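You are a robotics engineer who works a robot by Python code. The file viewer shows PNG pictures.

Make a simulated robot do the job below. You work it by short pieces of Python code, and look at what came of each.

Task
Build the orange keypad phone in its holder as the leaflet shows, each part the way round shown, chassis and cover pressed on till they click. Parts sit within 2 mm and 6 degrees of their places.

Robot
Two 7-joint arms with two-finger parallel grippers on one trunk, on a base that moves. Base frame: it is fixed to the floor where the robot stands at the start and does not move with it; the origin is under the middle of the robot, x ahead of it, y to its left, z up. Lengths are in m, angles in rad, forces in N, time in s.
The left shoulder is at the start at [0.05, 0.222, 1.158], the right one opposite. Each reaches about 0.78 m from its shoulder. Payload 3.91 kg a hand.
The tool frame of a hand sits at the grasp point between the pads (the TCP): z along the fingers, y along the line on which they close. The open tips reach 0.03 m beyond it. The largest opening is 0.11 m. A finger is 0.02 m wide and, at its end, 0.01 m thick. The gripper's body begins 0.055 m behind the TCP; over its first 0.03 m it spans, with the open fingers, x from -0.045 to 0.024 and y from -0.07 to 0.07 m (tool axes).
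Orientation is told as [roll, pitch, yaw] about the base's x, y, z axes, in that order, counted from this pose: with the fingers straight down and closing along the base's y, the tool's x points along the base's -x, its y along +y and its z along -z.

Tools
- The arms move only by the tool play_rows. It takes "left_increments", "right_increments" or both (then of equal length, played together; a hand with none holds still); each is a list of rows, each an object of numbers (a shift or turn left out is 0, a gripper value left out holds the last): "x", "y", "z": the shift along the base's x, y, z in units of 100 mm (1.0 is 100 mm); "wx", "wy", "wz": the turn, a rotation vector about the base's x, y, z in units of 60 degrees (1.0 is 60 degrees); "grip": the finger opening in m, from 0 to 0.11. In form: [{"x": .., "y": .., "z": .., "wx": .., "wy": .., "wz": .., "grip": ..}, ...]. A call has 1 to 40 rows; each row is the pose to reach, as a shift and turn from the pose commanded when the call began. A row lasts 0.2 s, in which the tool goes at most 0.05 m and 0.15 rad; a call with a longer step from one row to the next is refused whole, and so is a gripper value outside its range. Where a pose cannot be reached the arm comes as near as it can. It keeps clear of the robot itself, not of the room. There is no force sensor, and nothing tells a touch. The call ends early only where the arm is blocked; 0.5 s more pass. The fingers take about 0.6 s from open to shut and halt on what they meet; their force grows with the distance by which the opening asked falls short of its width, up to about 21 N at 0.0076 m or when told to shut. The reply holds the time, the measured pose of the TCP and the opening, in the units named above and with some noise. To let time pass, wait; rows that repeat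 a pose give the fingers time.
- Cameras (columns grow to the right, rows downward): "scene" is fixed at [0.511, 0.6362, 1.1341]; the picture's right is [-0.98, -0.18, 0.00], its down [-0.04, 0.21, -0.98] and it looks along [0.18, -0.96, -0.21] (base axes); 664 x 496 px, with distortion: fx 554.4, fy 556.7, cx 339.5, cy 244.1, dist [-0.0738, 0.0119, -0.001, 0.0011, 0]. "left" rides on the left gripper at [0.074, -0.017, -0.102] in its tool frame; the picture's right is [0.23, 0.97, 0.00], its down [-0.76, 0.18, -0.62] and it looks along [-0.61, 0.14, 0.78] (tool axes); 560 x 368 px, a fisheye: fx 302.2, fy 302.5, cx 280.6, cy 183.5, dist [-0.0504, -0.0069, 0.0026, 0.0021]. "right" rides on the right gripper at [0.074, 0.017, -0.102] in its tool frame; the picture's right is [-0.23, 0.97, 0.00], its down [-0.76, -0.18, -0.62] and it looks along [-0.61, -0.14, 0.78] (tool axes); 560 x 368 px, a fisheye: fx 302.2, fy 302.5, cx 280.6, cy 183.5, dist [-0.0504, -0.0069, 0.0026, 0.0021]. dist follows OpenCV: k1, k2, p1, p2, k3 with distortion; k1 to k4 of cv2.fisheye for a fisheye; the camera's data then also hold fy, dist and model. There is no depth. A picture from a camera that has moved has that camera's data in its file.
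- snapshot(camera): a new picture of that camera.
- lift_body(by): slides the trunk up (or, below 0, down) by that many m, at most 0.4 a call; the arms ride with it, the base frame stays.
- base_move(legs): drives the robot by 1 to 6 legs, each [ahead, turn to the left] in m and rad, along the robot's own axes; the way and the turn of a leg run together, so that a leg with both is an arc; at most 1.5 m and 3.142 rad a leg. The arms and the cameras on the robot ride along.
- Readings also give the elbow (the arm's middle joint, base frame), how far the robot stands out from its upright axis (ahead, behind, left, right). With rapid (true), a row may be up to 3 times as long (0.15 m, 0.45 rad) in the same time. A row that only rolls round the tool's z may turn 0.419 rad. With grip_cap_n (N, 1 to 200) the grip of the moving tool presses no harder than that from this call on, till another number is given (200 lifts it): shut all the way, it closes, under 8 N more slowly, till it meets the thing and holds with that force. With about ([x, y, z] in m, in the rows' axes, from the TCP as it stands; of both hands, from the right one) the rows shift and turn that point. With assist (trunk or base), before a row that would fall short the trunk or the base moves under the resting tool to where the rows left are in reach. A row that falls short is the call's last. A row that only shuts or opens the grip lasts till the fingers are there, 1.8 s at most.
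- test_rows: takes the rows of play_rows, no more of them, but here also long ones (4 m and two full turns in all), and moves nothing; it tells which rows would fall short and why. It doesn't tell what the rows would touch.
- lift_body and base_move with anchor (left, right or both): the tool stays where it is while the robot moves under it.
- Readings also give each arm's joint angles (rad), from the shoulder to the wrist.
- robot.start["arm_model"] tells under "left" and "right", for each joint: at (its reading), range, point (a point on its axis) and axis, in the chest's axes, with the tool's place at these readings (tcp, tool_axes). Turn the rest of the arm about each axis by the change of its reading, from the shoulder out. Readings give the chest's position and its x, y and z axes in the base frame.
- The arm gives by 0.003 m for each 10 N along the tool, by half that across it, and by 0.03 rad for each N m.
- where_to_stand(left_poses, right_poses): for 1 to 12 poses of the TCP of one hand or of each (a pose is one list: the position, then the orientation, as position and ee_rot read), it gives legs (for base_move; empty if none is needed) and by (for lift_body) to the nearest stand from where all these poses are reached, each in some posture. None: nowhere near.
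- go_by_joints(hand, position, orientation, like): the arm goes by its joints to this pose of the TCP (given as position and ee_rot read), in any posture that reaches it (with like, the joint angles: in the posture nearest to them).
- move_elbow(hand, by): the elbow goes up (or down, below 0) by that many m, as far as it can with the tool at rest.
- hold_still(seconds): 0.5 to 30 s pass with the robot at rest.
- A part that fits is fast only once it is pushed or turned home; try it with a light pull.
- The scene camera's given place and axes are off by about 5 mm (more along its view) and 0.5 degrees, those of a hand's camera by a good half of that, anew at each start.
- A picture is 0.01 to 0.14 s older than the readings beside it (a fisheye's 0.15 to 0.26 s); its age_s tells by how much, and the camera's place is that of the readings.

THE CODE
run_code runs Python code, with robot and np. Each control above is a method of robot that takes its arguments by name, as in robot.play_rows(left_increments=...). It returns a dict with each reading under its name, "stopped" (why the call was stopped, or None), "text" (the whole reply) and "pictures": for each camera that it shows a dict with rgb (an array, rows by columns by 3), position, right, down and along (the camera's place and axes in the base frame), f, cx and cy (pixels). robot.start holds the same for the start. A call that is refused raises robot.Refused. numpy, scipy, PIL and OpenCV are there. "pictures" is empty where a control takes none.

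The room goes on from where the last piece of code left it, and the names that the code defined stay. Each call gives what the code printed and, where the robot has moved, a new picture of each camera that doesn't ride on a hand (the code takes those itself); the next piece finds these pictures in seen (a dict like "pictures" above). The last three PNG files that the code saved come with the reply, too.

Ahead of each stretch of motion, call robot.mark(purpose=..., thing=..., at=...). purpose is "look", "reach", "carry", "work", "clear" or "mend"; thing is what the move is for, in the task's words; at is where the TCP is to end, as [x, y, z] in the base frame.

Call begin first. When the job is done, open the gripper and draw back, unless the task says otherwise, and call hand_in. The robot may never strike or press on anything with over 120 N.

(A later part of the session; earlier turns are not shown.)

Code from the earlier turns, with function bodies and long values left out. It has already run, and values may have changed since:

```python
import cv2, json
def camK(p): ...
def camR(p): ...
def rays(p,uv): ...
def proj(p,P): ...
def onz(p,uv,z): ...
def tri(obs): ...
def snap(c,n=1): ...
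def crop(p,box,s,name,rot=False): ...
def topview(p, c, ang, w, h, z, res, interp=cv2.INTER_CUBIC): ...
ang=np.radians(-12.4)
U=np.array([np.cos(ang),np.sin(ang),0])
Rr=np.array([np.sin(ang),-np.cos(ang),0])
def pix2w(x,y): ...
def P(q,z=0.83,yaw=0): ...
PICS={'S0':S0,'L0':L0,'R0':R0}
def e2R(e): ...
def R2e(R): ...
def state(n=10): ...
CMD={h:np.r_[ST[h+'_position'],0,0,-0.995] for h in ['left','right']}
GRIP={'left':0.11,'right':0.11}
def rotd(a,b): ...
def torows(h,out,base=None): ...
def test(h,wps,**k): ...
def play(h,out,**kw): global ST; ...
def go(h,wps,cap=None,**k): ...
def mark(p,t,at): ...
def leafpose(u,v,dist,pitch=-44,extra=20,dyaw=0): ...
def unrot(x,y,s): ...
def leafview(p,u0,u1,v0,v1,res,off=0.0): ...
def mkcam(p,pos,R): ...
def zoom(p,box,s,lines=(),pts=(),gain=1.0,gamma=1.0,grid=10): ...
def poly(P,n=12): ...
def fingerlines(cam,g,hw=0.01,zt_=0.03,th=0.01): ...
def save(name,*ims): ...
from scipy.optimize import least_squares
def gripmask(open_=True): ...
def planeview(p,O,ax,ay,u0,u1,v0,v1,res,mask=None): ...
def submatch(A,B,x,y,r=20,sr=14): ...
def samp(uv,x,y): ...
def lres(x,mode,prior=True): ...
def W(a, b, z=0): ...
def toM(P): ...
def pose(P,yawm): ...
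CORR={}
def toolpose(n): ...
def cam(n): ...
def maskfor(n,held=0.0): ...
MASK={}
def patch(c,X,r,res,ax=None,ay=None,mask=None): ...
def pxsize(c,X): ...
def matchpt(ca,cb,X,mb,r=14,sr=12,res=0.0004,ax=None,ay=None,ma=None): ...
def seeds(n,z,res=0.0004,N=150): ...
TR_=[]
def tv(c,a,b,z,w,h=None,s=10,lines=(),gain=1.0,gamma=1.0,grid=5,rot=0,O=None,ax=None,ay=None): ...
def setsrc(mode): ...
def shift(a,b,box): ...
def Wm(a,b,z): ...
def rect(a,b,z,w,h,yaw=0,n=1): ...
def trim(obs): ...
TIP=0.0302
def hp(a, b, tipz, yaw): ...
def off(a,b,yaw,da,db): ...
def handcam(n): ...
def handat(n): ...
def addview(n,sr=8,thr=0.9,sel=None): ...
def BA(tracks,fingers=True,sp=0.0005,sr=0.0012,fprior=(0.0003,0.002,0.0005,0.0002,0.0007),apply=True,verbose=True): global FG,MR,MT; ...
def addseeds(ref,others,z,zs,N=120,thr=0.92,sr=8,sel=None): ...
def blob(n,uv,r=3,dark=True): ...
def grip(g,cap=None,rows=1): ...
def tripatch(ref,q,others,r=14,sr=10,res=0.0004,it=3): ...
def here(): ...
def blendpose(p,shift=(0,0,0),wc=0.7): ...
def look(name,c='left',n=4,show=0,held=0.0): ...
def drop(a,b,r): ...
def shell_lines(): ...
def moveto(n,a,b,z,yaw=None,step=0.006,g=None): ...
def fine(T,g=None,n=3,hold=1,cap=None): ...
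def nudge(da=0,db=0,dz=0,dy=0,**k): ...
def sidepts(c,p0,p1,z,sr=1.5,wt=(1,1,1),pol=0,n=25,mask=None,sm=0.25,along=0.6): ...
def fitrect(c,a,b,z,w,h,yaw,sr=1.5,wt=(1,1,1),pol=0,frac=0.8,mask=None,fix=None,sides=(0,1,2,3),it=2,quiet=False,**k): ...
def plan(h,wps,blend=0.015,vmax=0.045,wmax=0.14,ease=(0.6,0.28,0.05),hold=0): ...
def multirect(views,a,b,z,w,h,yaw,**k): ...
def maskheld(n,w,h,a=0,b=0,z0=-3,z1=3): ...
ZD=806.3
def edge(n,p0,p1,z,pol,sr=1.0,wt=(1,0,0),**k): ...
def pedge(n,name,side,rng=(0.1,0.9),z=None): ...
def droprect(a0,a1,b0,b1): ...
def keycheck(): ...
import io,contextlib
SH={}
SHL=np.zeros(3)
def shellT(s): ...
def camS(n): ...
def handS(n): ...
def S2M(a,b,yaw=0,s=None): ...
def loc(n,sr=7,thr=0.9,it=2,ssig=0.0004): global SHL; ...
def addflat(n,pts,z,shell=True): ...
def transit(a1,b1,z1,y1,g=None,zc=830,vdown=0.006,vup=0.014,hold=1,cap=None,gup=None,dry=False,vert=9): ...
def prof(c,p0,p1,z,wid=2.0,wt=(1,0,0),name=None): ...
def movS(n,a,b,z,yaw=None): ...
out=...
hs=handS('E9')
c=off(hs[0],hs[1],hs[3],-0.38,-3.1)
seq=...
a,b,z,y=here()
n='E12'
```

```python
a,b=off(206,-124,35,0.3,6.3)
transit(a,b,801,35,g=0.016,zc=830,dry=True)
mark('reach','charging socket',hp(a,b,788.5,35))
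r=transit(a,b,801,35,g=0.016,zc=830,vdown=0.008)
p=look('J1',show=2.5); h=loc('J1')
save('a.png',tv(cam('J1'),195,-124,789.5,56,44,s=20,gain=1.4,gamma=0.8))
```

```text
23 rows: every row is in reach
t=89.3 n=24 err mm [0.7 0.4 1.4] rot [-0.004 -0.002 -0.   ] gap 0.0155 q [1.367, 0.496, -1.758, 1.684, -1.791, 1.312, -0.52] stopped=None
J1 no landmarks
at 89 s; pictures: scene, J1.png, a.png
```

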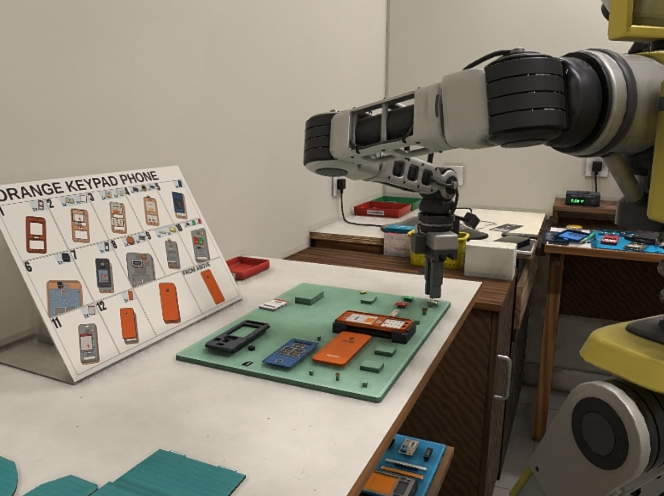

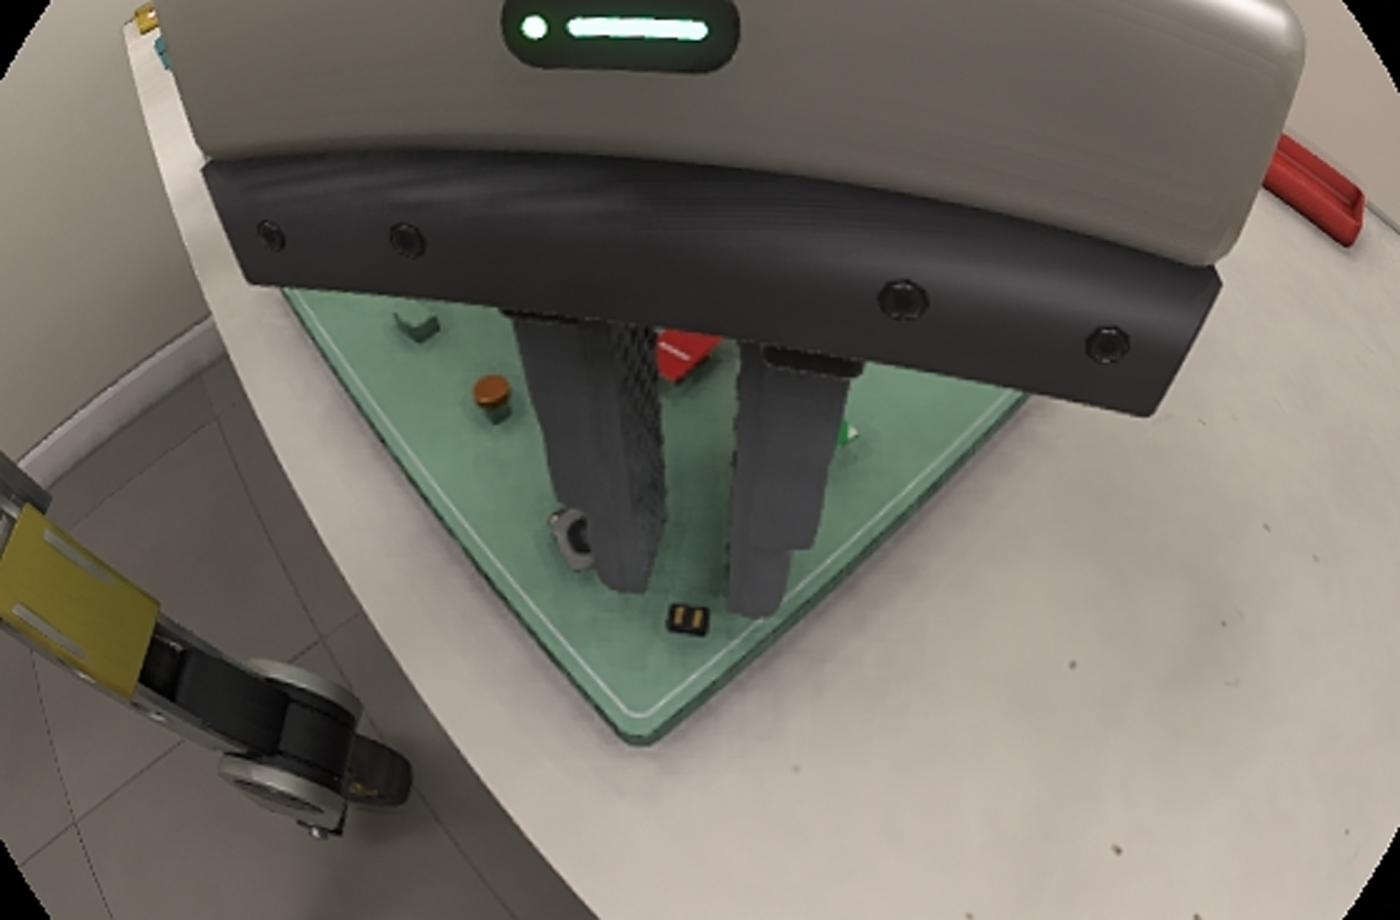

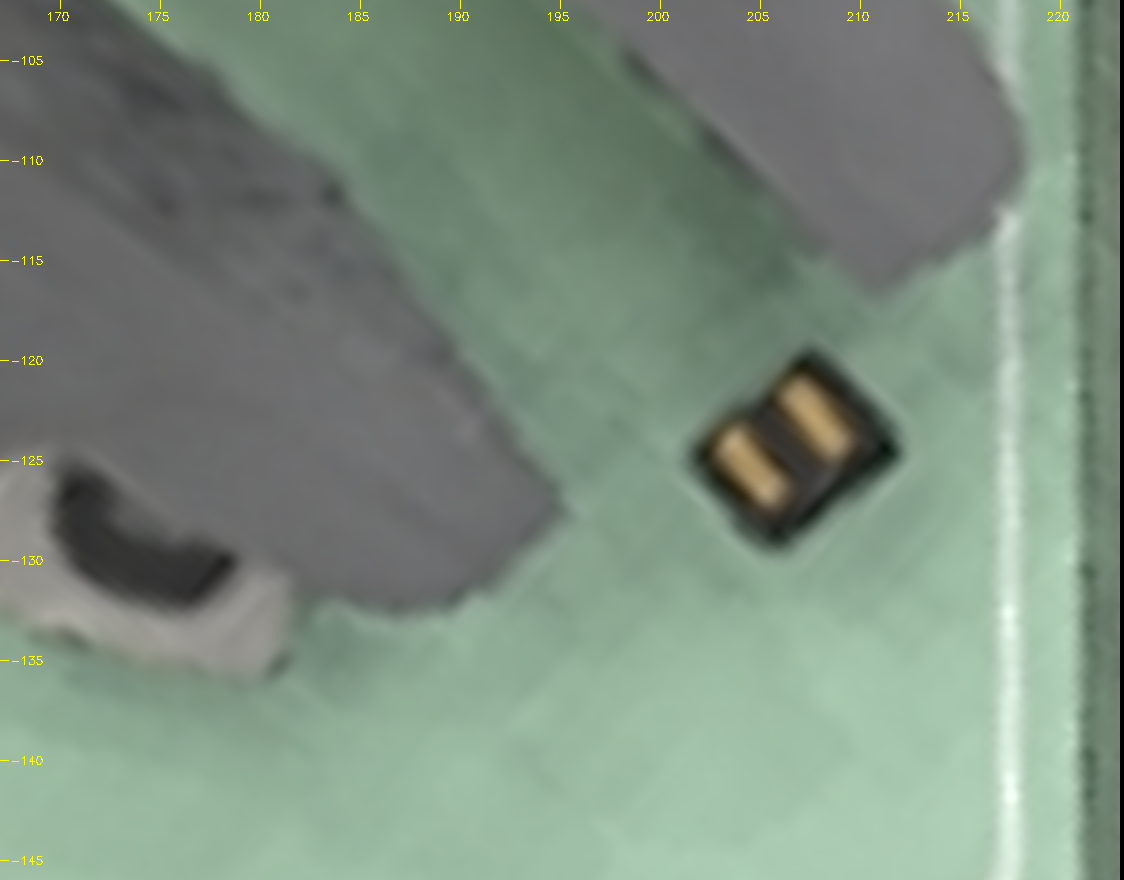

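```python
ZM=786.3
from scipy.ndimage import gaussian_filter1d
def ridge(c,p0,p1,mask,step=6,sr=3.0):
    p0=np.array(p0,float); p1=np.array(p1,float); L=np.linalg.norm(p1-p0); d=(p1-p0)/L; nr=np.array([d[1],-d[0]]); t=np.arange(-sr,sr+.01,0.05); out=[]
    img=c['f32'].mean(2)
    for s in np.arange(8,L-8,step):
        q=p0+d*s; X=Wm(q[0],q[1],ZM); uv=proj(c,X)[0]
        if not(4<uv[0]<555 and 4<uv[1]<363) or (X-c['position'])@c['along']<0 or pxsize(c,X)>0.0016: continue
        Q=q+t[None,:,None]*nr+np.linspace(-2.5,2.5,9)[:,None,None]*d
        uv=proj(c,(W(0,0,ZM/1000)+Q[...,:1]*Rr/1000+Q[...,1:]*U/1000).reshape(-1,3))
        if uv.min()<1 or uv[:,0].max()>558 or uv[:,1].max()>366 or mask[uv[:,1].round().astype(int),uv[:,0].round().astype(int)].min()==0: continue
        v=cv2.remap(img,uv[:,0].reshape(9,-1).astype(np.float32),uv[:,1].reshape(9,-1).astype(np.float32),cv2.INTER_CUBIC).mean(0)
        g=-gaussian_filter1d(v,10,order=2,mode='nearest'); i=15+np.argmax(g[15:-15])
        if 15<i<len(g)-16 and v[i]>1.06*max(v[max(i-24,0)],v[min(i+24,len(v)-1)]):
            dx=0.5*(g[i-1]-g[i+1])/(g[i-1]-2*g[i]+g[i+1]); out.append(q+nr*(t[i]+dx*0.05))
    return np.array(out).reshape(-1,2)
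ML=dict(L=-197.0,R=216.0,N=-146.0,F=173.5)
def mlines(c,mask,sr=3.0):
    return dict(L=ridge(c,(ML['L'],ML['N']),(ML['L'],ML['F']),mask,sr=sr),R=ridge(c,(ML['R'],ML['N']),(ML['R'],ML['F']),mask,sr=sr),N=ridge(c,(ML['L'],ML['N']),(ML['R'],ML['N']),mask,sr=sr),F=ridge(c,(ML['L'],ML['F']),(ML['R'],ML['F']),mask,sr=sr))
for n in['N1','N2','N5','N6','N9','W1','W5','D1','K1','K3','K7','E1','E6','E12','J1']:
    m=mlines(cam(n),MASK[n],sr=4)
    print(n,' | '.join(f"{k} {np.median(v[:,0 if k in 'LR' else 1]):.2f} @{np.median(v[:,1 if k in 'LR' else 0]):.0f} n{len(v)} sd{np.std(v[:,0 if k in 'LR' else 1]):.2f}" for k,v in m.items() if len(v)>3))
```

```text
N1 F 173.27 @-21 n19 sd0.28
N2 F 173.56 @0 n8 sd0.13
N5 N -148.00 @-147 n15 sd0.03
N6 R 217.77 @-63 n10 sd0.14 | N -147.96 @-99 n31 sd0.07
N9 R 217.75 @-63 n6 sd0.04 | N -147.88 @-99 n31 sd0.07
W1 F 172.98 @-84 n24 sd0.02
W5 N -148.09 @60 n20 sd0.04 | F 173.35 @-3 n5 sd0.03
D1 R 216.86 @126 n13 sd0.09 | N -147.83 @57 n13 sd0.21 | F 174.28 @168 n14 sd0.05
K1 F 173.07 @-45 n11 sd0.06
K3 N -147.76 @-72 n40 sd1.81
K7 N -147.78 @-69 n41 sd0.69
E1 R 217.04 @72 n25 sd0.07 | F 173.36 @144 n10 sd1.53
E6 
E12 R 217.51 @30 n9 sd0.04
J1 R 216.40 @-51 n10 sd0.07 | N -148.01 @126 n28 sd0.14
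at 89 s; pictures: none, as the robot has not moved
```

```python
ML.update(N=-147.95,F=173.3,R=217.5,L=-203.5)
for n in['N1','N2','N4','N5','N6','K3','E6']:
    v=mlines(cam(n),MASK[n],sr=4)['L']
    if len(v)>3: print(n,np.median(v[:,0]).round(2),len(v),np.std(v[:,0]).round(2))
```

```text
N1 -203.84 24 0.09
N2 -203.93 25 0.07
N4 -203.94 28 0.1
N5 -203.63 29 0.07
K3 -203.75 8 0.07
E6 -203.71 9 0.07
at 89 s; pictures: none, as the robot has not moved
```

```python
ML['L']=-203.8
def loc(n,sr=7,thr=0.9,it=2,ssig=0.0004,quiet=False):
    global SHL
    s0=SH.get(n,SHL).copy(); x=np.r_[CORR.get(n,np.zeros(6)),s0]
    for i in range(it):
        for t in TR_:
            if t['ref']!=n: t['obs'].pop(n,None)
        with contextlib.redirect_stdout(io.StringIO()): addview(n,sr=sr if i==0 else 6,thr=thr,sel=lambda t:t['ref']!=n)
        T_=[t for t in TR_ if n in t['obs'] and t['ref']!=n]
        X=np.array([t['X'] for t in T_]).reshape(-1,3); uv=np.array([t['obs'][n] for t in T_]).reshape(-1,2); sh=np.array([bool(t.get('shell')) for t in T_],bool)
        wt=np.array([t.get('wt',1.0 if (len(t['obs'])>3 or t.get('single')) else 0.6) for t in T_]).reshape(-1,1)
        c=cam(n); LN_=[(k,proj(c,np.array([Wm(a,b,ZM) for a,b in v]))) for k,v in mlines(c,MASK[n],sr=3).items() if len(v)>2]
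        def err(x):
            CORR[n]=x[:6]; R,t=shellT(x[6:]); Y=np.where(sh[:,None],X@R.T+t,X); return proj(cam(n),Y)-uv
        def lerr(x):
            c=cam(n); o=[np.zeros(0)]
            for k,u in LN_:
                e=((toM(onz(c,u,ZM/1000))*1000)[:,0 if k in 'LR' else 1]-ML[k])/0.15; o.append(np.sign(e)*np.sqrt(3*np.log1p(e**2/3))*min(1,np.sqrt(6/len(u))))
            return np.concatenate(o)
        def pri(x): return np.r_[(x[:3]-[0.0002,0.0003,-0.0003])/0.0006,x[3:5]/0.0012,x[5]/0.003,(x[6:]-s0)/[ssig,ssig,ssig/0.06]]
        def res(x):
            e=err(x)/0.22*wt; r=np.linalg.norm(e,axis=1,keepdims=True)+1e-9; return np.r_[(e*np.sqrt(3*np.log1p(r**2/3))/r).ravel(),lerr(x),pri(x)]
        def res0(x):
            e=err(x)/0.4; r=np.linalg.norm(e,axis=1,keepdims=True)+1e-9; return np.r_[(e/np.sqrt(1+r)).ravel(),lerr(x),pri(x)*0.6]
        s=least_squares(res0,x,x_scale=1e-3); s=least_squares(res,s.x,x_scale=1e-3); x=s.x; e=np.linalg.norm(err(x),axis=1)
    sd=np.sqrt(np.diag(np.linalg.inv(s.jac.T@s.jac)))[:3]*1000
    SH[n]=x[6:].copy()
    if sh.sum()>=3: SHL=x[6:].copy()
    h=handat(n); c=np.r_[toM(PICS[n]['cmd'][:3])*1000-[0,0,TIP*1000],np.degrees(PICS[n]['cmd'][5]-ang)]
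    if not quiet: print(f'{n}: {len(T_)} lm ({sh.sum()} shell) lines {"".join(k for k,_ in LN_)}, med {np.median(e) if len(e) else 0:.2f}px sd {sd.round(2)} | hand {h} | minus cmd {np.round(h[:3]-c[:3],2)} {round((h[3]-c[3]+180)%360-180,2)} | shell {np.round(x[6:8]*1000,2)} {np.degrees(x[8]):.2f}')
    return h
def addpt(q,views,r=14,shell=False):
    cf=camS if shell else cam; ca=cf(views[0]); X=Wm(*q); uv=proj(ca,X)[0]; one=np.ones((368,560),np.uint8)
    for i in range(3):
        ob={views[0]:uv}
        for n in views[1:]:
            m=matchpt(ca,cf(n),X,MASK[n],r=r,sr=10)
            if m and m[1]>0.8: ob[n]=m[0]
        if len(ob)<2: print(q,'no match'); return
        Y,e=tri([(cf(n),u) for n,u in ob.items()]); X=onz(ca,uv,Y[2])[0]
    print(np.round(toM(Y)*1000,2),list(ob),np.abs(e).max()); TR_.append(dict(ref=views[0],obs=ob,X=Y,shell=shell,wt=1.0)); return toM(Y)*1000
for n in['D1','E1','E4']: loc(n)
save('a.png',*[tv(cam(n),130,-122,796,30,s=10,grid=10) for n in['N6','K3','D1','J1']])
```

```text
D1: 9 lm (1 shell) lines RNF, med 0.55px sd [0.11 0.09 0.04] | hand [100.53  31.46 787.47  53.4    0.26   0.13] | minus cmd [-0.17  0.46 -0.83] -0.3 | shell [0.51 0.1 ] 0.09
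E1: 5 lm (0 shell) lines RF, med 1.40px sd [0.1  0.17 0.32] | hand [106.17 162.41 798.26 114.65   0.03  -0.06] | minus cmd [-0.16  0.59  0.26] -0.35 | shell [0.83 0.24] 0.13
E4: 5 lm (0 shell) lines RF, med 1.05px sd [0.11 0.17 0.32] | hand [106.87 162.37 787.92 119.91   0.08  -0.02] | minus cmd [ 0.44  0.18 -0.08] -0.2 | shell [0.83 0.24] 0.13
at 89 s; pictures: a.png
```

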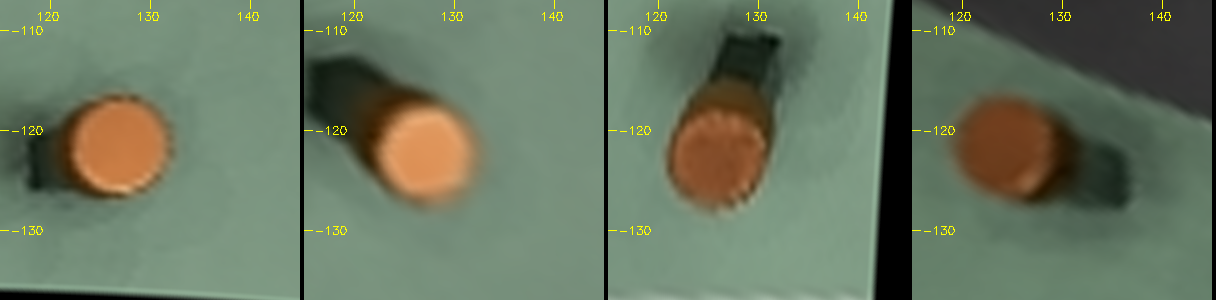

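```python
h=loc('J1')
print(trim([('N6',(126.9,-121.6,796)),('K3',(127.2,-122.2,796)),('D1',(126.1,-123.0,796))]))
def foot(a,b,yaw,g,z=788,th=10.3,hw=10.2):
    return [(rect(*off(a,b,yaw,s*(g+th)/2,0),z,th,2*hw,yaw),(255,255,0)) for s in(-1,1)]
c=cam('J1')
x=fitrect(c,207.6,-124.2,789,8.6,6.4,38,sr=1.0,wt=(0,1,0),pol=1,frac=0.6,along=0.3)
a,b=off(207.2,-123.8,38,0.3,6.3)
L=foot(a,b,38,14)+[(rect(207.2,-123.8,789,8.6,5.6,38),(255,0,0))]
save('a.png',*[tv(cam(n),190,-122,788,60,50,s=8,grid=10,gain=1.3,lines=L) for n in['J1','L1','E1']])
save('b.png',tv(c,207,-124,789,18,s=30,gain=2.2,gamma=0.7,grid=0),leafview(PICS['LB'],0.262,0.292,0.252,0.275,0.00004))
```

```text
J1: 0 lm (0 shell) lines RN, med 0.00px sd [0.16 0.17 0.57] | hand [ 203.31 -118.42  800.77   34.87   -0.14    0.  ] | minus cmd [ 0.68  0.25 -0.23] -0.13 | shell [0.83 0.24] 0.13
(array([ 126.4, -121.8,  796.9]), [array([-0.1, -0. ]), array([-0.1,  0.2]), array([-0.3,  0.1])])
rect [ 207.51 -124.6     9.17    7.06   38.02] z 789 n [25 25 25 25] mad 0.11
at 89 s; pictures: a.png, b.png
```

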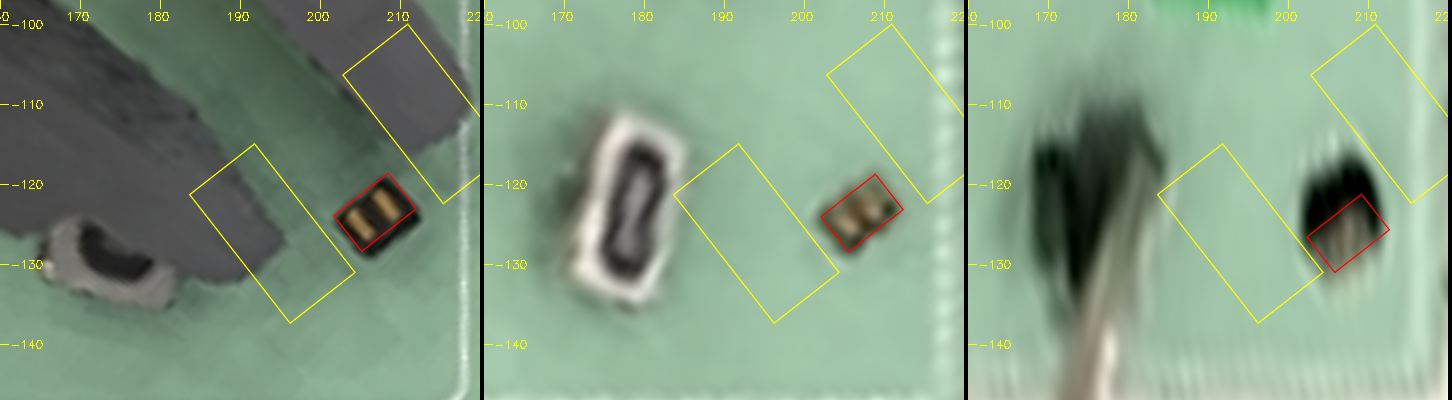

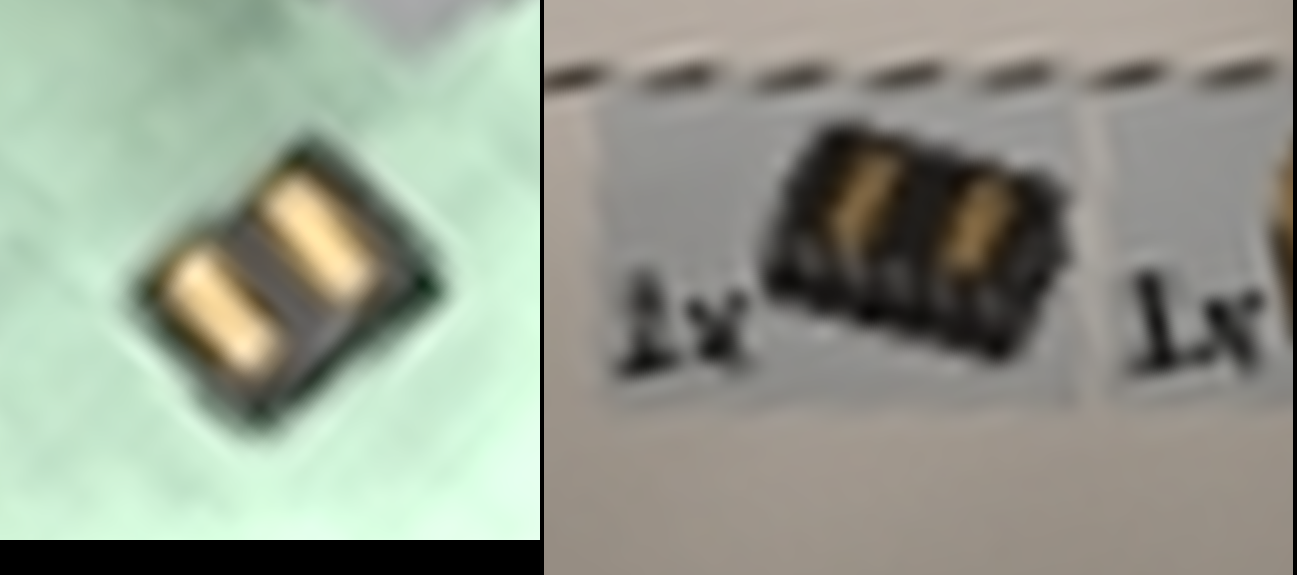

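```python
addflat('N6',[(126.4,-121.8)],796.9,shell=False); addflat('D1',[(126.4,-121.8)],796.9,shell=False)
h=loc('J1',thr=0.8)
x=fitrect(cam('J1'),207.5,-124.6,788.9,9.1,7.0,38,sr=0.8,wt=(0,1,0),pol=1,frac=0.6,along=0.3)
pc=off(x[0],x[1],x[4],-0.15,0.62); a,b=off(*pc,x[4],0.3+0.7,5.9)
T=moveto('J1',a,b,788.0,x[4])
r=go('left',[(T,0.0122,0.004)],hold=1)
p=look('J2'); h=loc('J2',thr=0.8)
fitrect(handcam('J2'),-0.9,-6.5,788.9-h[2],9.1,7.0,0,sr=1.2,wt=(0,1,0),pol=1,frac=0.6,along=0.3,sides=(0,2))
save('a.png',tv(handcam('J2'),-5,-2,788.9-h[2],50,36,s=20,gain=1.6,gamma=0.8))
```

```text
J1: 0 lm (0 shell) lines RN, med 0.00px sd [0.16 0.17 0.57] | hand [ 203.31 -118.42  800.77   34.87   -0.14    0.  ] | minus cmd [ 0.68  0.25 -0.23] -0.13 | shell [0.83 0.24] 0.13
rect [ 207.47 -124.56    9.17    7.06   38.04] z 788.9 n [25 25 25 25] mad 0.11
t=90.8 n=7 err mm [ 0.5  0.  -0. ] rot [-0.004 -0.002 -0.002] gap 0.0127 q [1.339, 0.485, -1.765, 1.662, -1.812, 1.293, -0.469] stopped=None
J2: 0 lm (0 shell) lines RN, med 0.00px sd [0.16 0.19 0.56] | hand [ 203.6  -119.08  787.72   38.     -0.14    0.01] | minus cmd [ 0.15  0.07 -0.51] -0.17 | shell [0.83 0.24] 0.13
rect [-0.91 -6.75  9.1   7.35 -1.88] z 1.17999999999995 n [25  0 24  0] mad 0.12
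at 91 s; pictures: scene, a.png
```

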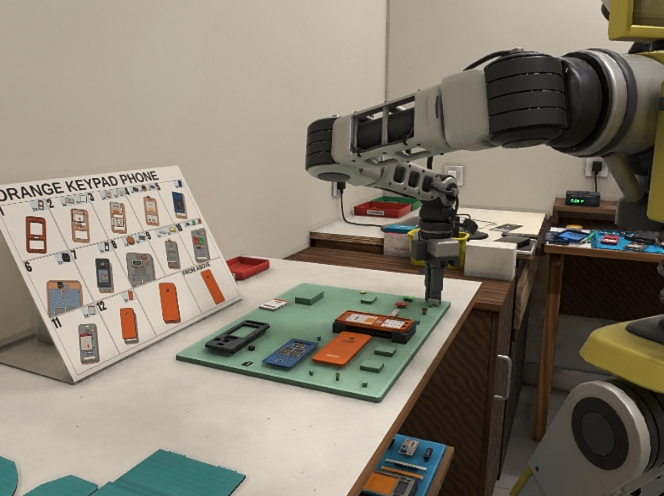

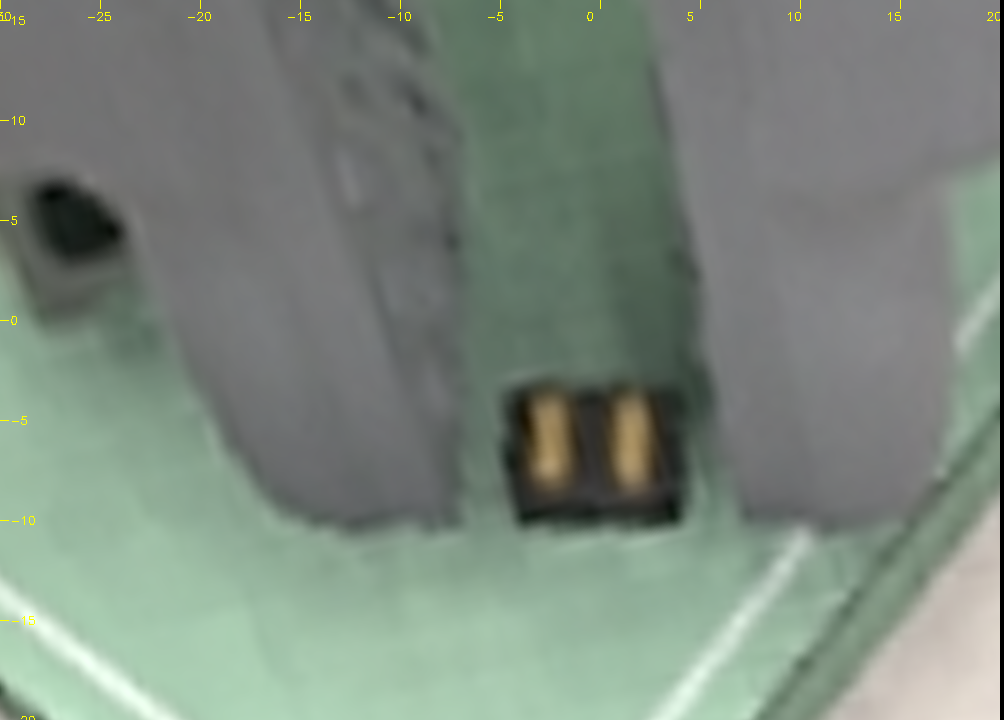

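```python
r=grip(0.007,cap=2)
p=look('J3')
for n in['J2','J3']:
    c=handcam(n); prof(c,(-2.3,0),(-2.3,-12),1.2,1.0,(1,0.5,-0.5),n+' stripe L'); prof(c,(1.6,0),(1.6,-12),1.2,1.0,(1,0.5,-0.5),n+' stripe R'); prof(c,(-7,-6),(6,-6),1.2,2,(1,0.5,-0.5),n+' a')
save('a.png',tv(handcam('J2'),0,-4,1.2,24,s=24,gain=1.7,gamma=0.8),tv(handcam('J3'),0,-4,1.2,24,s=24,gain=1.7,gamma=0.8))
```

```text
t=91.6 n=1 err mm [ 1.3 -0.9 -0.5] rot [-0.002 -0.001 -0.002] gap 0.0083 q [1.34, 0.483, -1.763, 1.658, -1.81, 1.295, -0.473] stopped=None
J2 stripe L -2.80(-19) -4.10(+45) -7.85(-55) -10.25(+56)
J2 stripe R -4.05(+48) -8.10(-49) -10.55(+70)
J2 a -4.90(-43) -3.20(+90) -1.65(-77) 0.85(+84) 2.35(-83) 4.25(+27)
J3 stripe L -2.05(-26) -3.00(+42) -7.05(-51) -7.90(-12) -9.40(+65)
J3 stripe R -1.80(-18) -3.00(+49) -6.85(-47) -8.20(-11) -9.20(+52)
J3 a -6.65(-13) -4.95(-27) -3.25(+64) -1.80(-56) 0.70(+61) 2.20(-58) 3.90(+31)
at 92 s; pictures: scene, a.png
```

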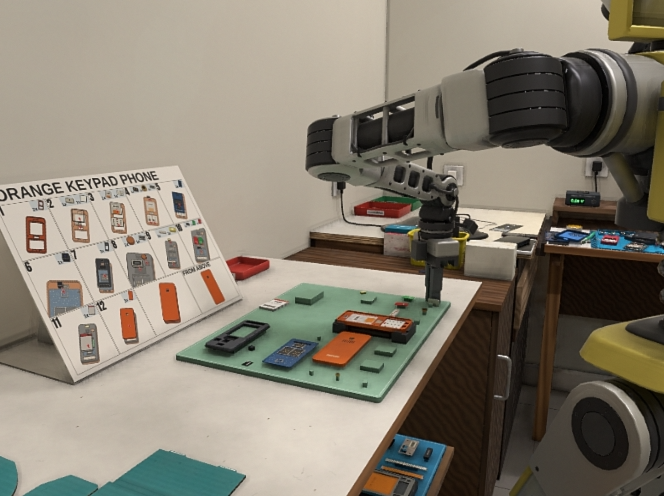

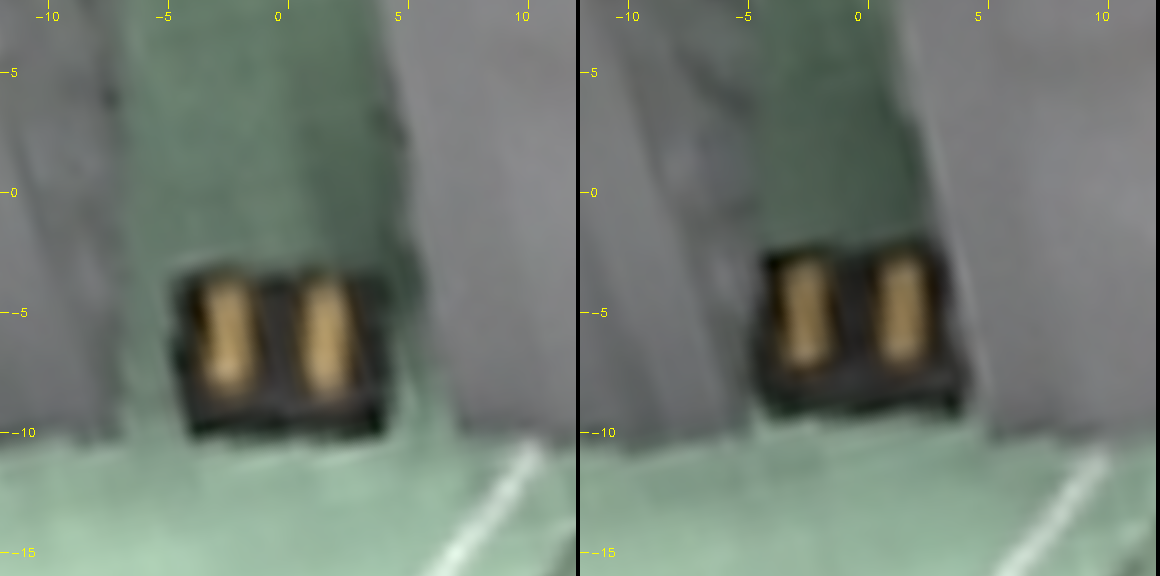

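```python
addflat('K7',[(6.3,-84.3),(6.2,-89.8),(6.1,-96)],805.3)
a,b,y=S2M(0.65,-114.1,0)
mark('carry','charging socket',hp(a,b,808,0))
r=transit(a+0.2,b-0.2,816.5,0,vup=0.012)
p=look('J4',held=0.008,show=2.5); h=loc('J4'); print(handS('J4'))
save('a.png',tv(camS('J4'),6.4,-112,ZD,64,44,s=15,gain=1.6,gamma=0.8,lines=shell_lines()),tv(handcam('J4'),0,-4,1.2,20,s=20,gain=1.7,gamma=0.8))
```

```text
t=94.5 n=14 err mm [ 1.   0.3 -0.9] rot [0.001 0.004 0.002] gap 0.0083 q [1.408, 1.171, -1.911, 2.328, -1.963, 1.267, -1.133] stopped=None
J4: 35 lm (0 shell) lines RN, med 0.20px sd [0.06 0.09 0.06] | hand [   1.61 -113.46  815.54    0.08    0.07    0.16] | minus cmd [-0.18  0.61 -0.96] 0.08 | shell [0.83 0.24] 0.13
[   0.67 -113.69  815.54   -0.05    0.07    0.16]
at 95 s; pictures: scene, J4.png, a.png
```

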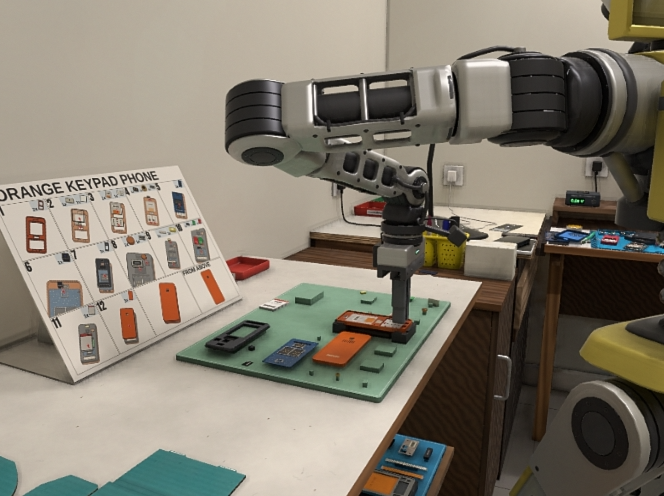

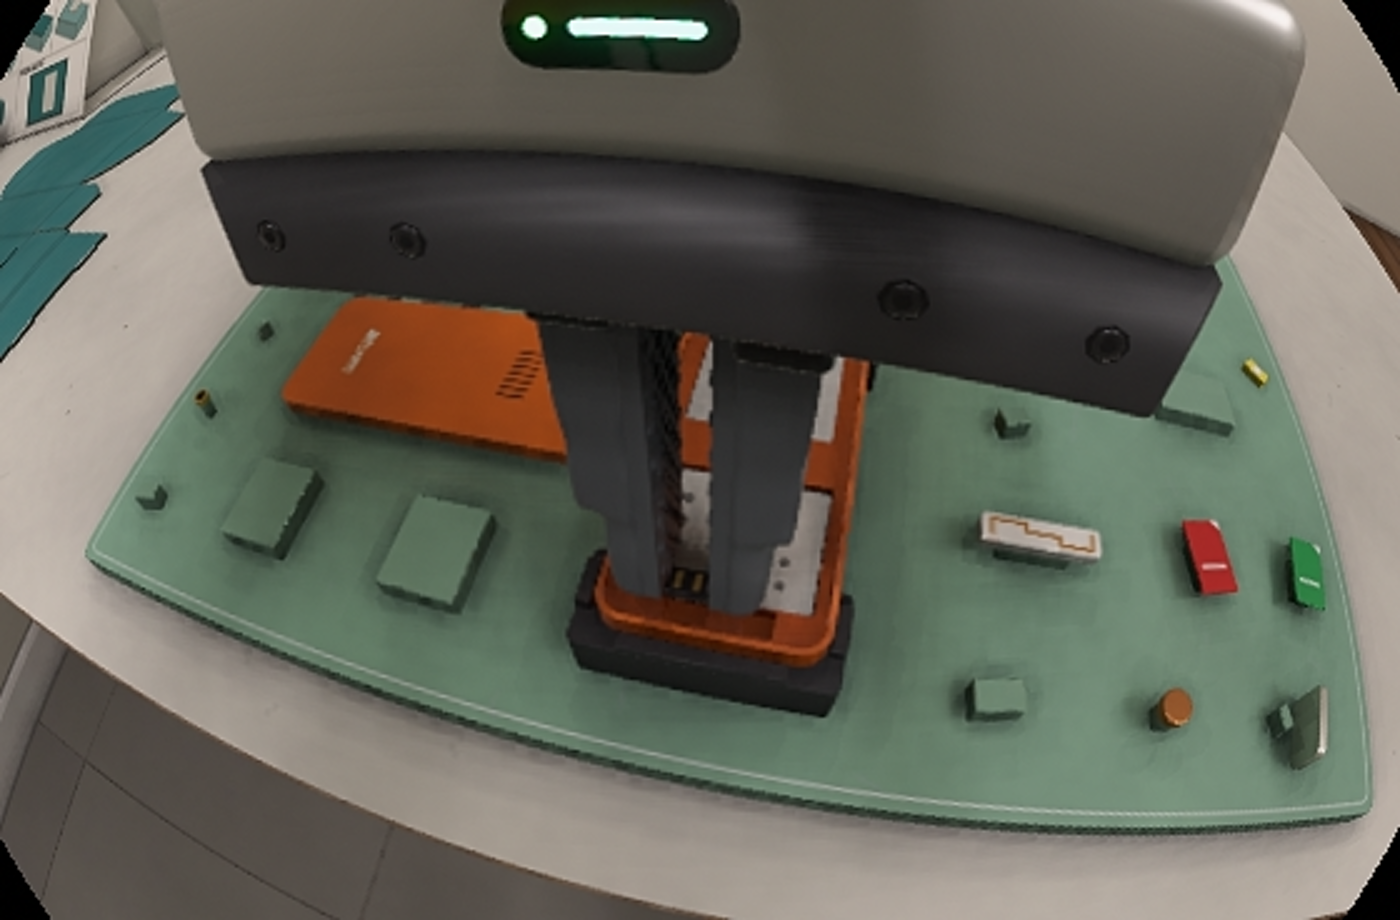

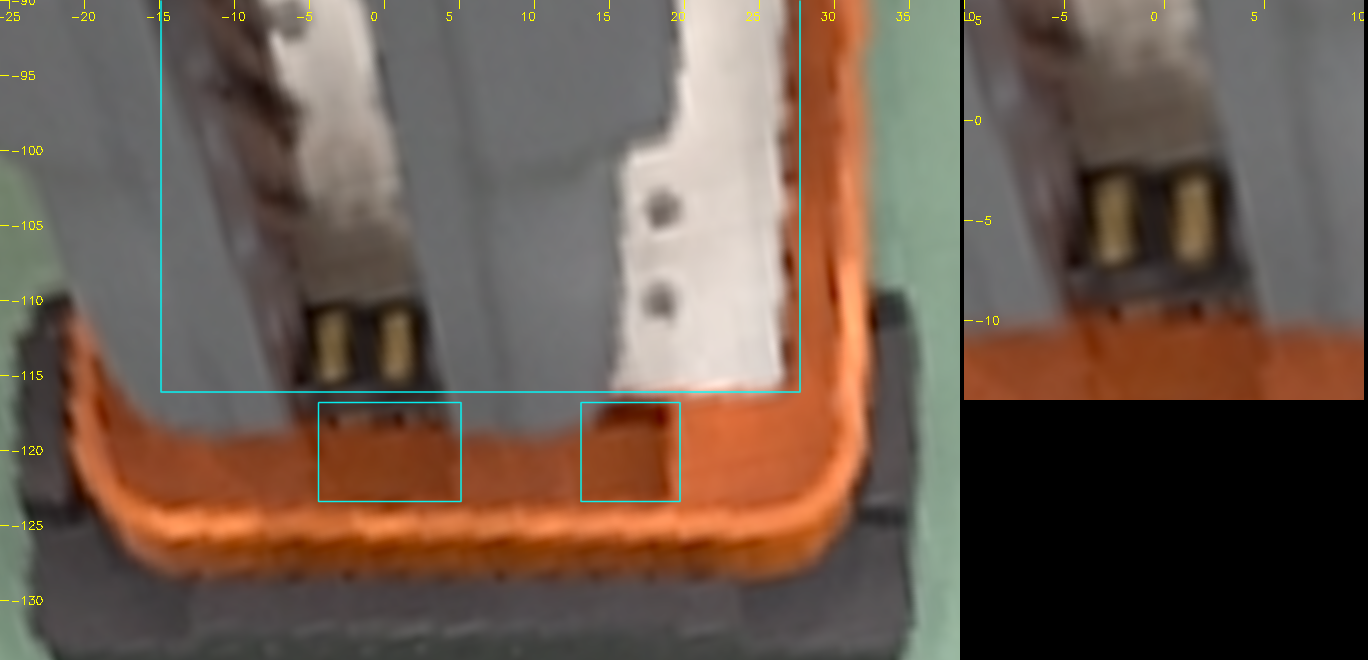

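```python
def shelledges(n,which='near'):
    c=camS(n)
    prof(c,(-7,-121.3),(23,-121.3),ZD,2.0,(1,0,0),n+' pockets a')
    prof(c,(27,-113),(34,-113),808.5,6,(1,-1,0),n+' rim r'); 
    prof(c,(8,-121),(8,-130),808.5,24,(1,0.5,0),n+' rim near')
    prof(c,(23,-112),(23,-119),ZD,4,(0,0,1),n+' keypad near')
for n in['N6','N9','J4']: shelledges(n)
```

```text
N6 pockets a -4.50(-46) -3.45(+16) -2.45(+11) 2.75(-17) 5.20(+40) 13.15(-44) 19.65(+55)
N6 rim r 27.75(+14) 30.90(+19) 32.60(-61)
N6 rim near -125.30(+80) -126.85(-171)
N6 keypad near -113.90(-17) -114.75(+19) -115.45(-3) -116.25(+8)
N9 pockets a -4.40(-50) -3.50(+21) 3.15(-14) 5.25(+65) 13.05(-31) 17.50(-12) 19.70(+61)
N9 rim r 27.70(+14) 30.90(+19) 32.55(-62)
N9 rim near -125.20(+84) -126.80(-175)
N9 keypad near -113.95(-13) -114.95(+24) -115.60(-14) -116.15(+12)
J4 pockets a 4.65(+13) 19.00(+57)
J4 rim r 27.35(+24) 30.30(+22) 32.00(-54)
J4 rim near -125.10(+67) -126.75(-91) -128.95(-21)
J4 keypad near -116.05(-82)
at 95 s; pictures: none, as the robot has not moved
```

```python
SHL=np.array([0.00037,0.00033,0.0]); SH['J4']=SHL.copy(); print(handS('J4'))
r=fine(movS('J4',0.65,-114.1,807.95,-0.5),n=5,hold=1)
p=look('J5',held=0.008); h=loc('J5',ssig=0.0001); hs=handS('J5'); shelledges('J5'); c=off(hs[0],hs[1],hs[3],-0.3,-6.0); print('part',np.round(c,2)); n='J5'
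save('a.png',tv(camS(n),2,-118,ZD,36,24,s=24,gain=1.8,gamma=0.8,lines=shell_lines()),tv(handcam(n),0,-4,1.2,20,s=20,gain=1.7,gamma=0.8))
```

```text
[   1.24 -113.79  815.54    0.08    0.07    0.16]
t=95.8 n=6 err mm [-0.3 -0.4 -1.2] rot [0.003 0.003 0.005] gap 0.0083 q [1.389, 1.164, -1.922, 2.318, -1.986, 1.253, -1.136] stopped=None
J5: 33 lm (0 shell) lines RN, med 0.23px sd [0.06 0.09 0.06] | hand [   1.05 -114.05  808.62   -0.39    0.06    0.16] | minus cmd [-0.15  0.33 -0.29] 0.19 | shell [0.37 0.33] 0.00
J5 pockets a -5.15(-14) -3.75(-10) 4.30(+18) 5.65(-8) 14.85(+10) 19.75(+45)
J5 rim r 27.50(+26) 30.90(+14) 32.60(-45)
J5 rim near -125.10(+69) -126.80(-76) -129.15(-24)
J5 keypad near -116.10(-70)
part [   0.34 -120.38]
at 96 s; pictures: scene, a.png
```

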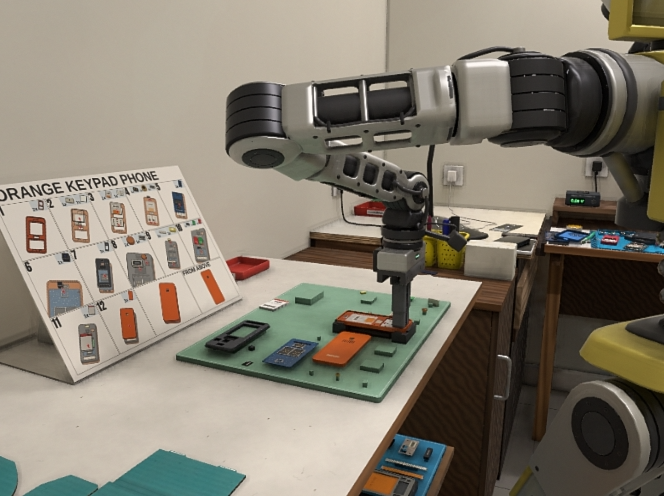

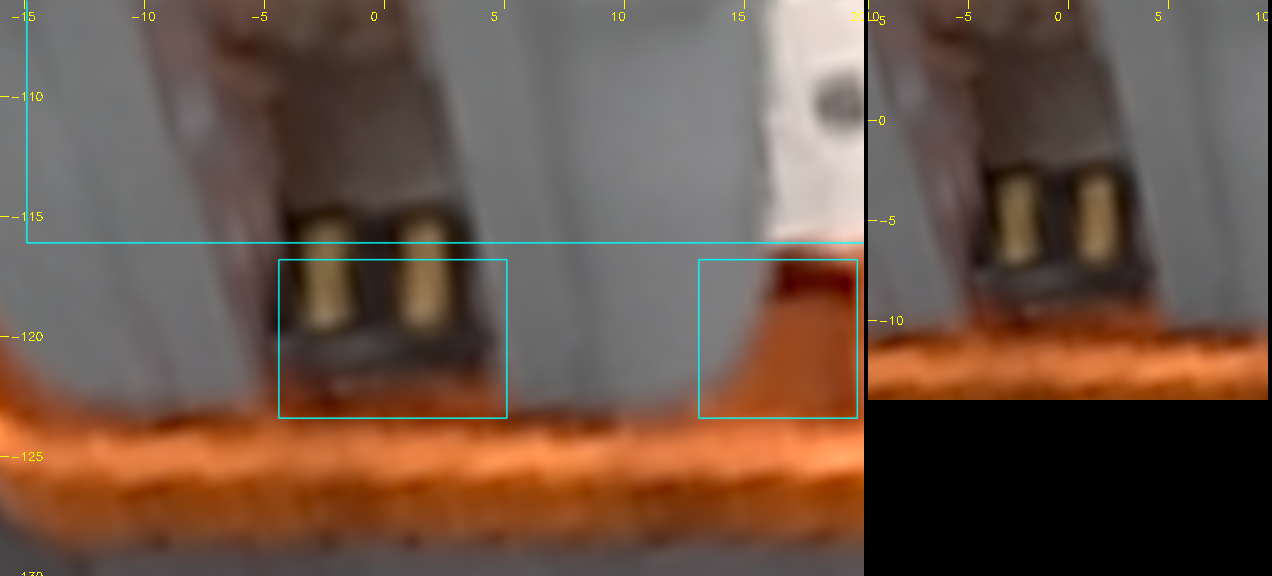

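```python
mark('clear','charging socket',CMD['left'])
r=grip(0.0115,rows=2); p=look('J6',held=0.008); loc('J6',ssig=0.0001); n='J6'
save('a.png',tv(camS(n),2,-118,ZD,36,24,s=24,gain=1.8,gamma=0.8,lines=shell_lines()),tv(camS(n),0,-119,ZD,20,24,s=24,gain=2.2,gamma=0.8))
```

```text
t=96.4 n=2 err mm [-0.3 -0.4 -1.3] rot [0.003 0.003 0.005] gap 0.0115 q [1.389, 1.164, -1.922, 2.318, -1.986, 1.251, -1.136] stopped=None
J6: 32 lm (0 shell) lines N, med 0.21px sd [0.06 0.1  0.07] | hand [   1.01 -114.11  807.74   -0.41    0.06    0.16] | minus cmd [-0.19  0.27 -1.17] 0.17 | shell [0.37 0.33] 0.00
at 96 s; pictures: scene, a.png
```

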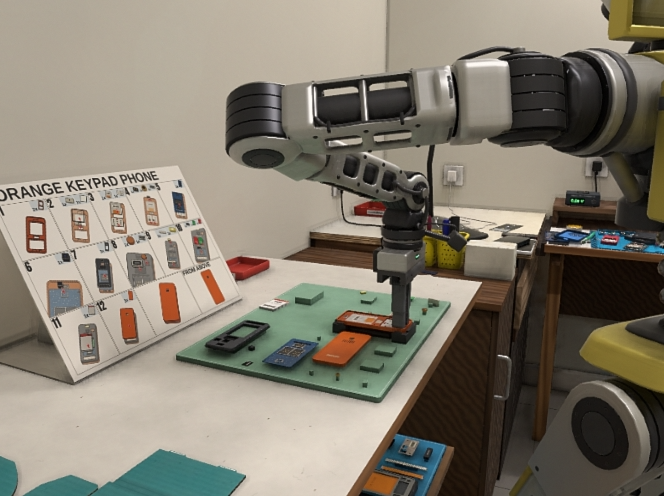

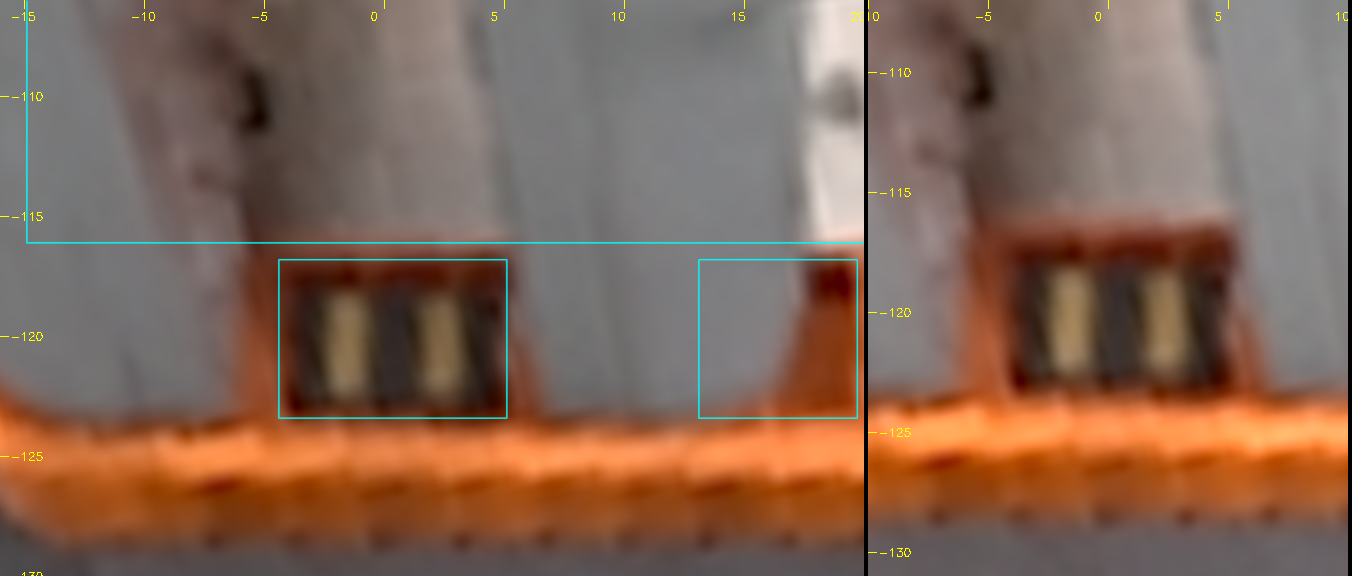

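```python
ob=[(cam(n),blob(n,proj(cam(n),Wm(-183,-81.8,796.5))[0],r=2)) for n in['N2','N4','N5','N6','K3','E6','E12']]
X,e=tri(ob); MIC=toM(X)*1000; print(MIC,np.round(e,1).tolist())
a,b=off(MIC[0],MIC[1],4,0.3,7.3)
transit(a,b,806,4,g=0.012,dry=True)
mark('reach','microphone',hp(a,b,796,4))
r=transit(a,b,805,4,g=0.012,vdown=0.008,zc=826)
p=look('C1',show=2.5); h=loc('C1')
save('a.png',tv(cam('C1'),MIC[0],MIC[1],MIC[2],30,s=22,gain=1.4,lines=[(rect(MIC[0],MIC[1],MIC[2],5.6,5.6),(255,0,0))]))
```

```text
[-183.38491334  -82.21845043  796.00885772] [[-0.3, 0.1], [-0.3, -0.3], [0.2, -0.0], [0.1, 0.0], [-0.1, -0.0], [-0.1, 0.2], [0.1, -0.0]]
11 rows: every row is in reach
t=98.7 n=11 err mm [ 0.6  0.  -1.2] rot [ 0.003  0.001 -0.   ] gap 0.0115 q [1.363, 1.943, -2.007, 2.372, -2.0, 1.093, -1.777] stopped=None
C1: 17 lm (3 shell) lines L, med 0.29px sd [0.14 0.08 0.15] | hand [-183.18  -74.67  803.82    3.88    0.09    0.08] | minus cmd [ 0.41  0.25 -1.18] -0.12 | shell [0.44 0.33] 0.23
at 99 s; pictures: scene, C1.png, a.png
```

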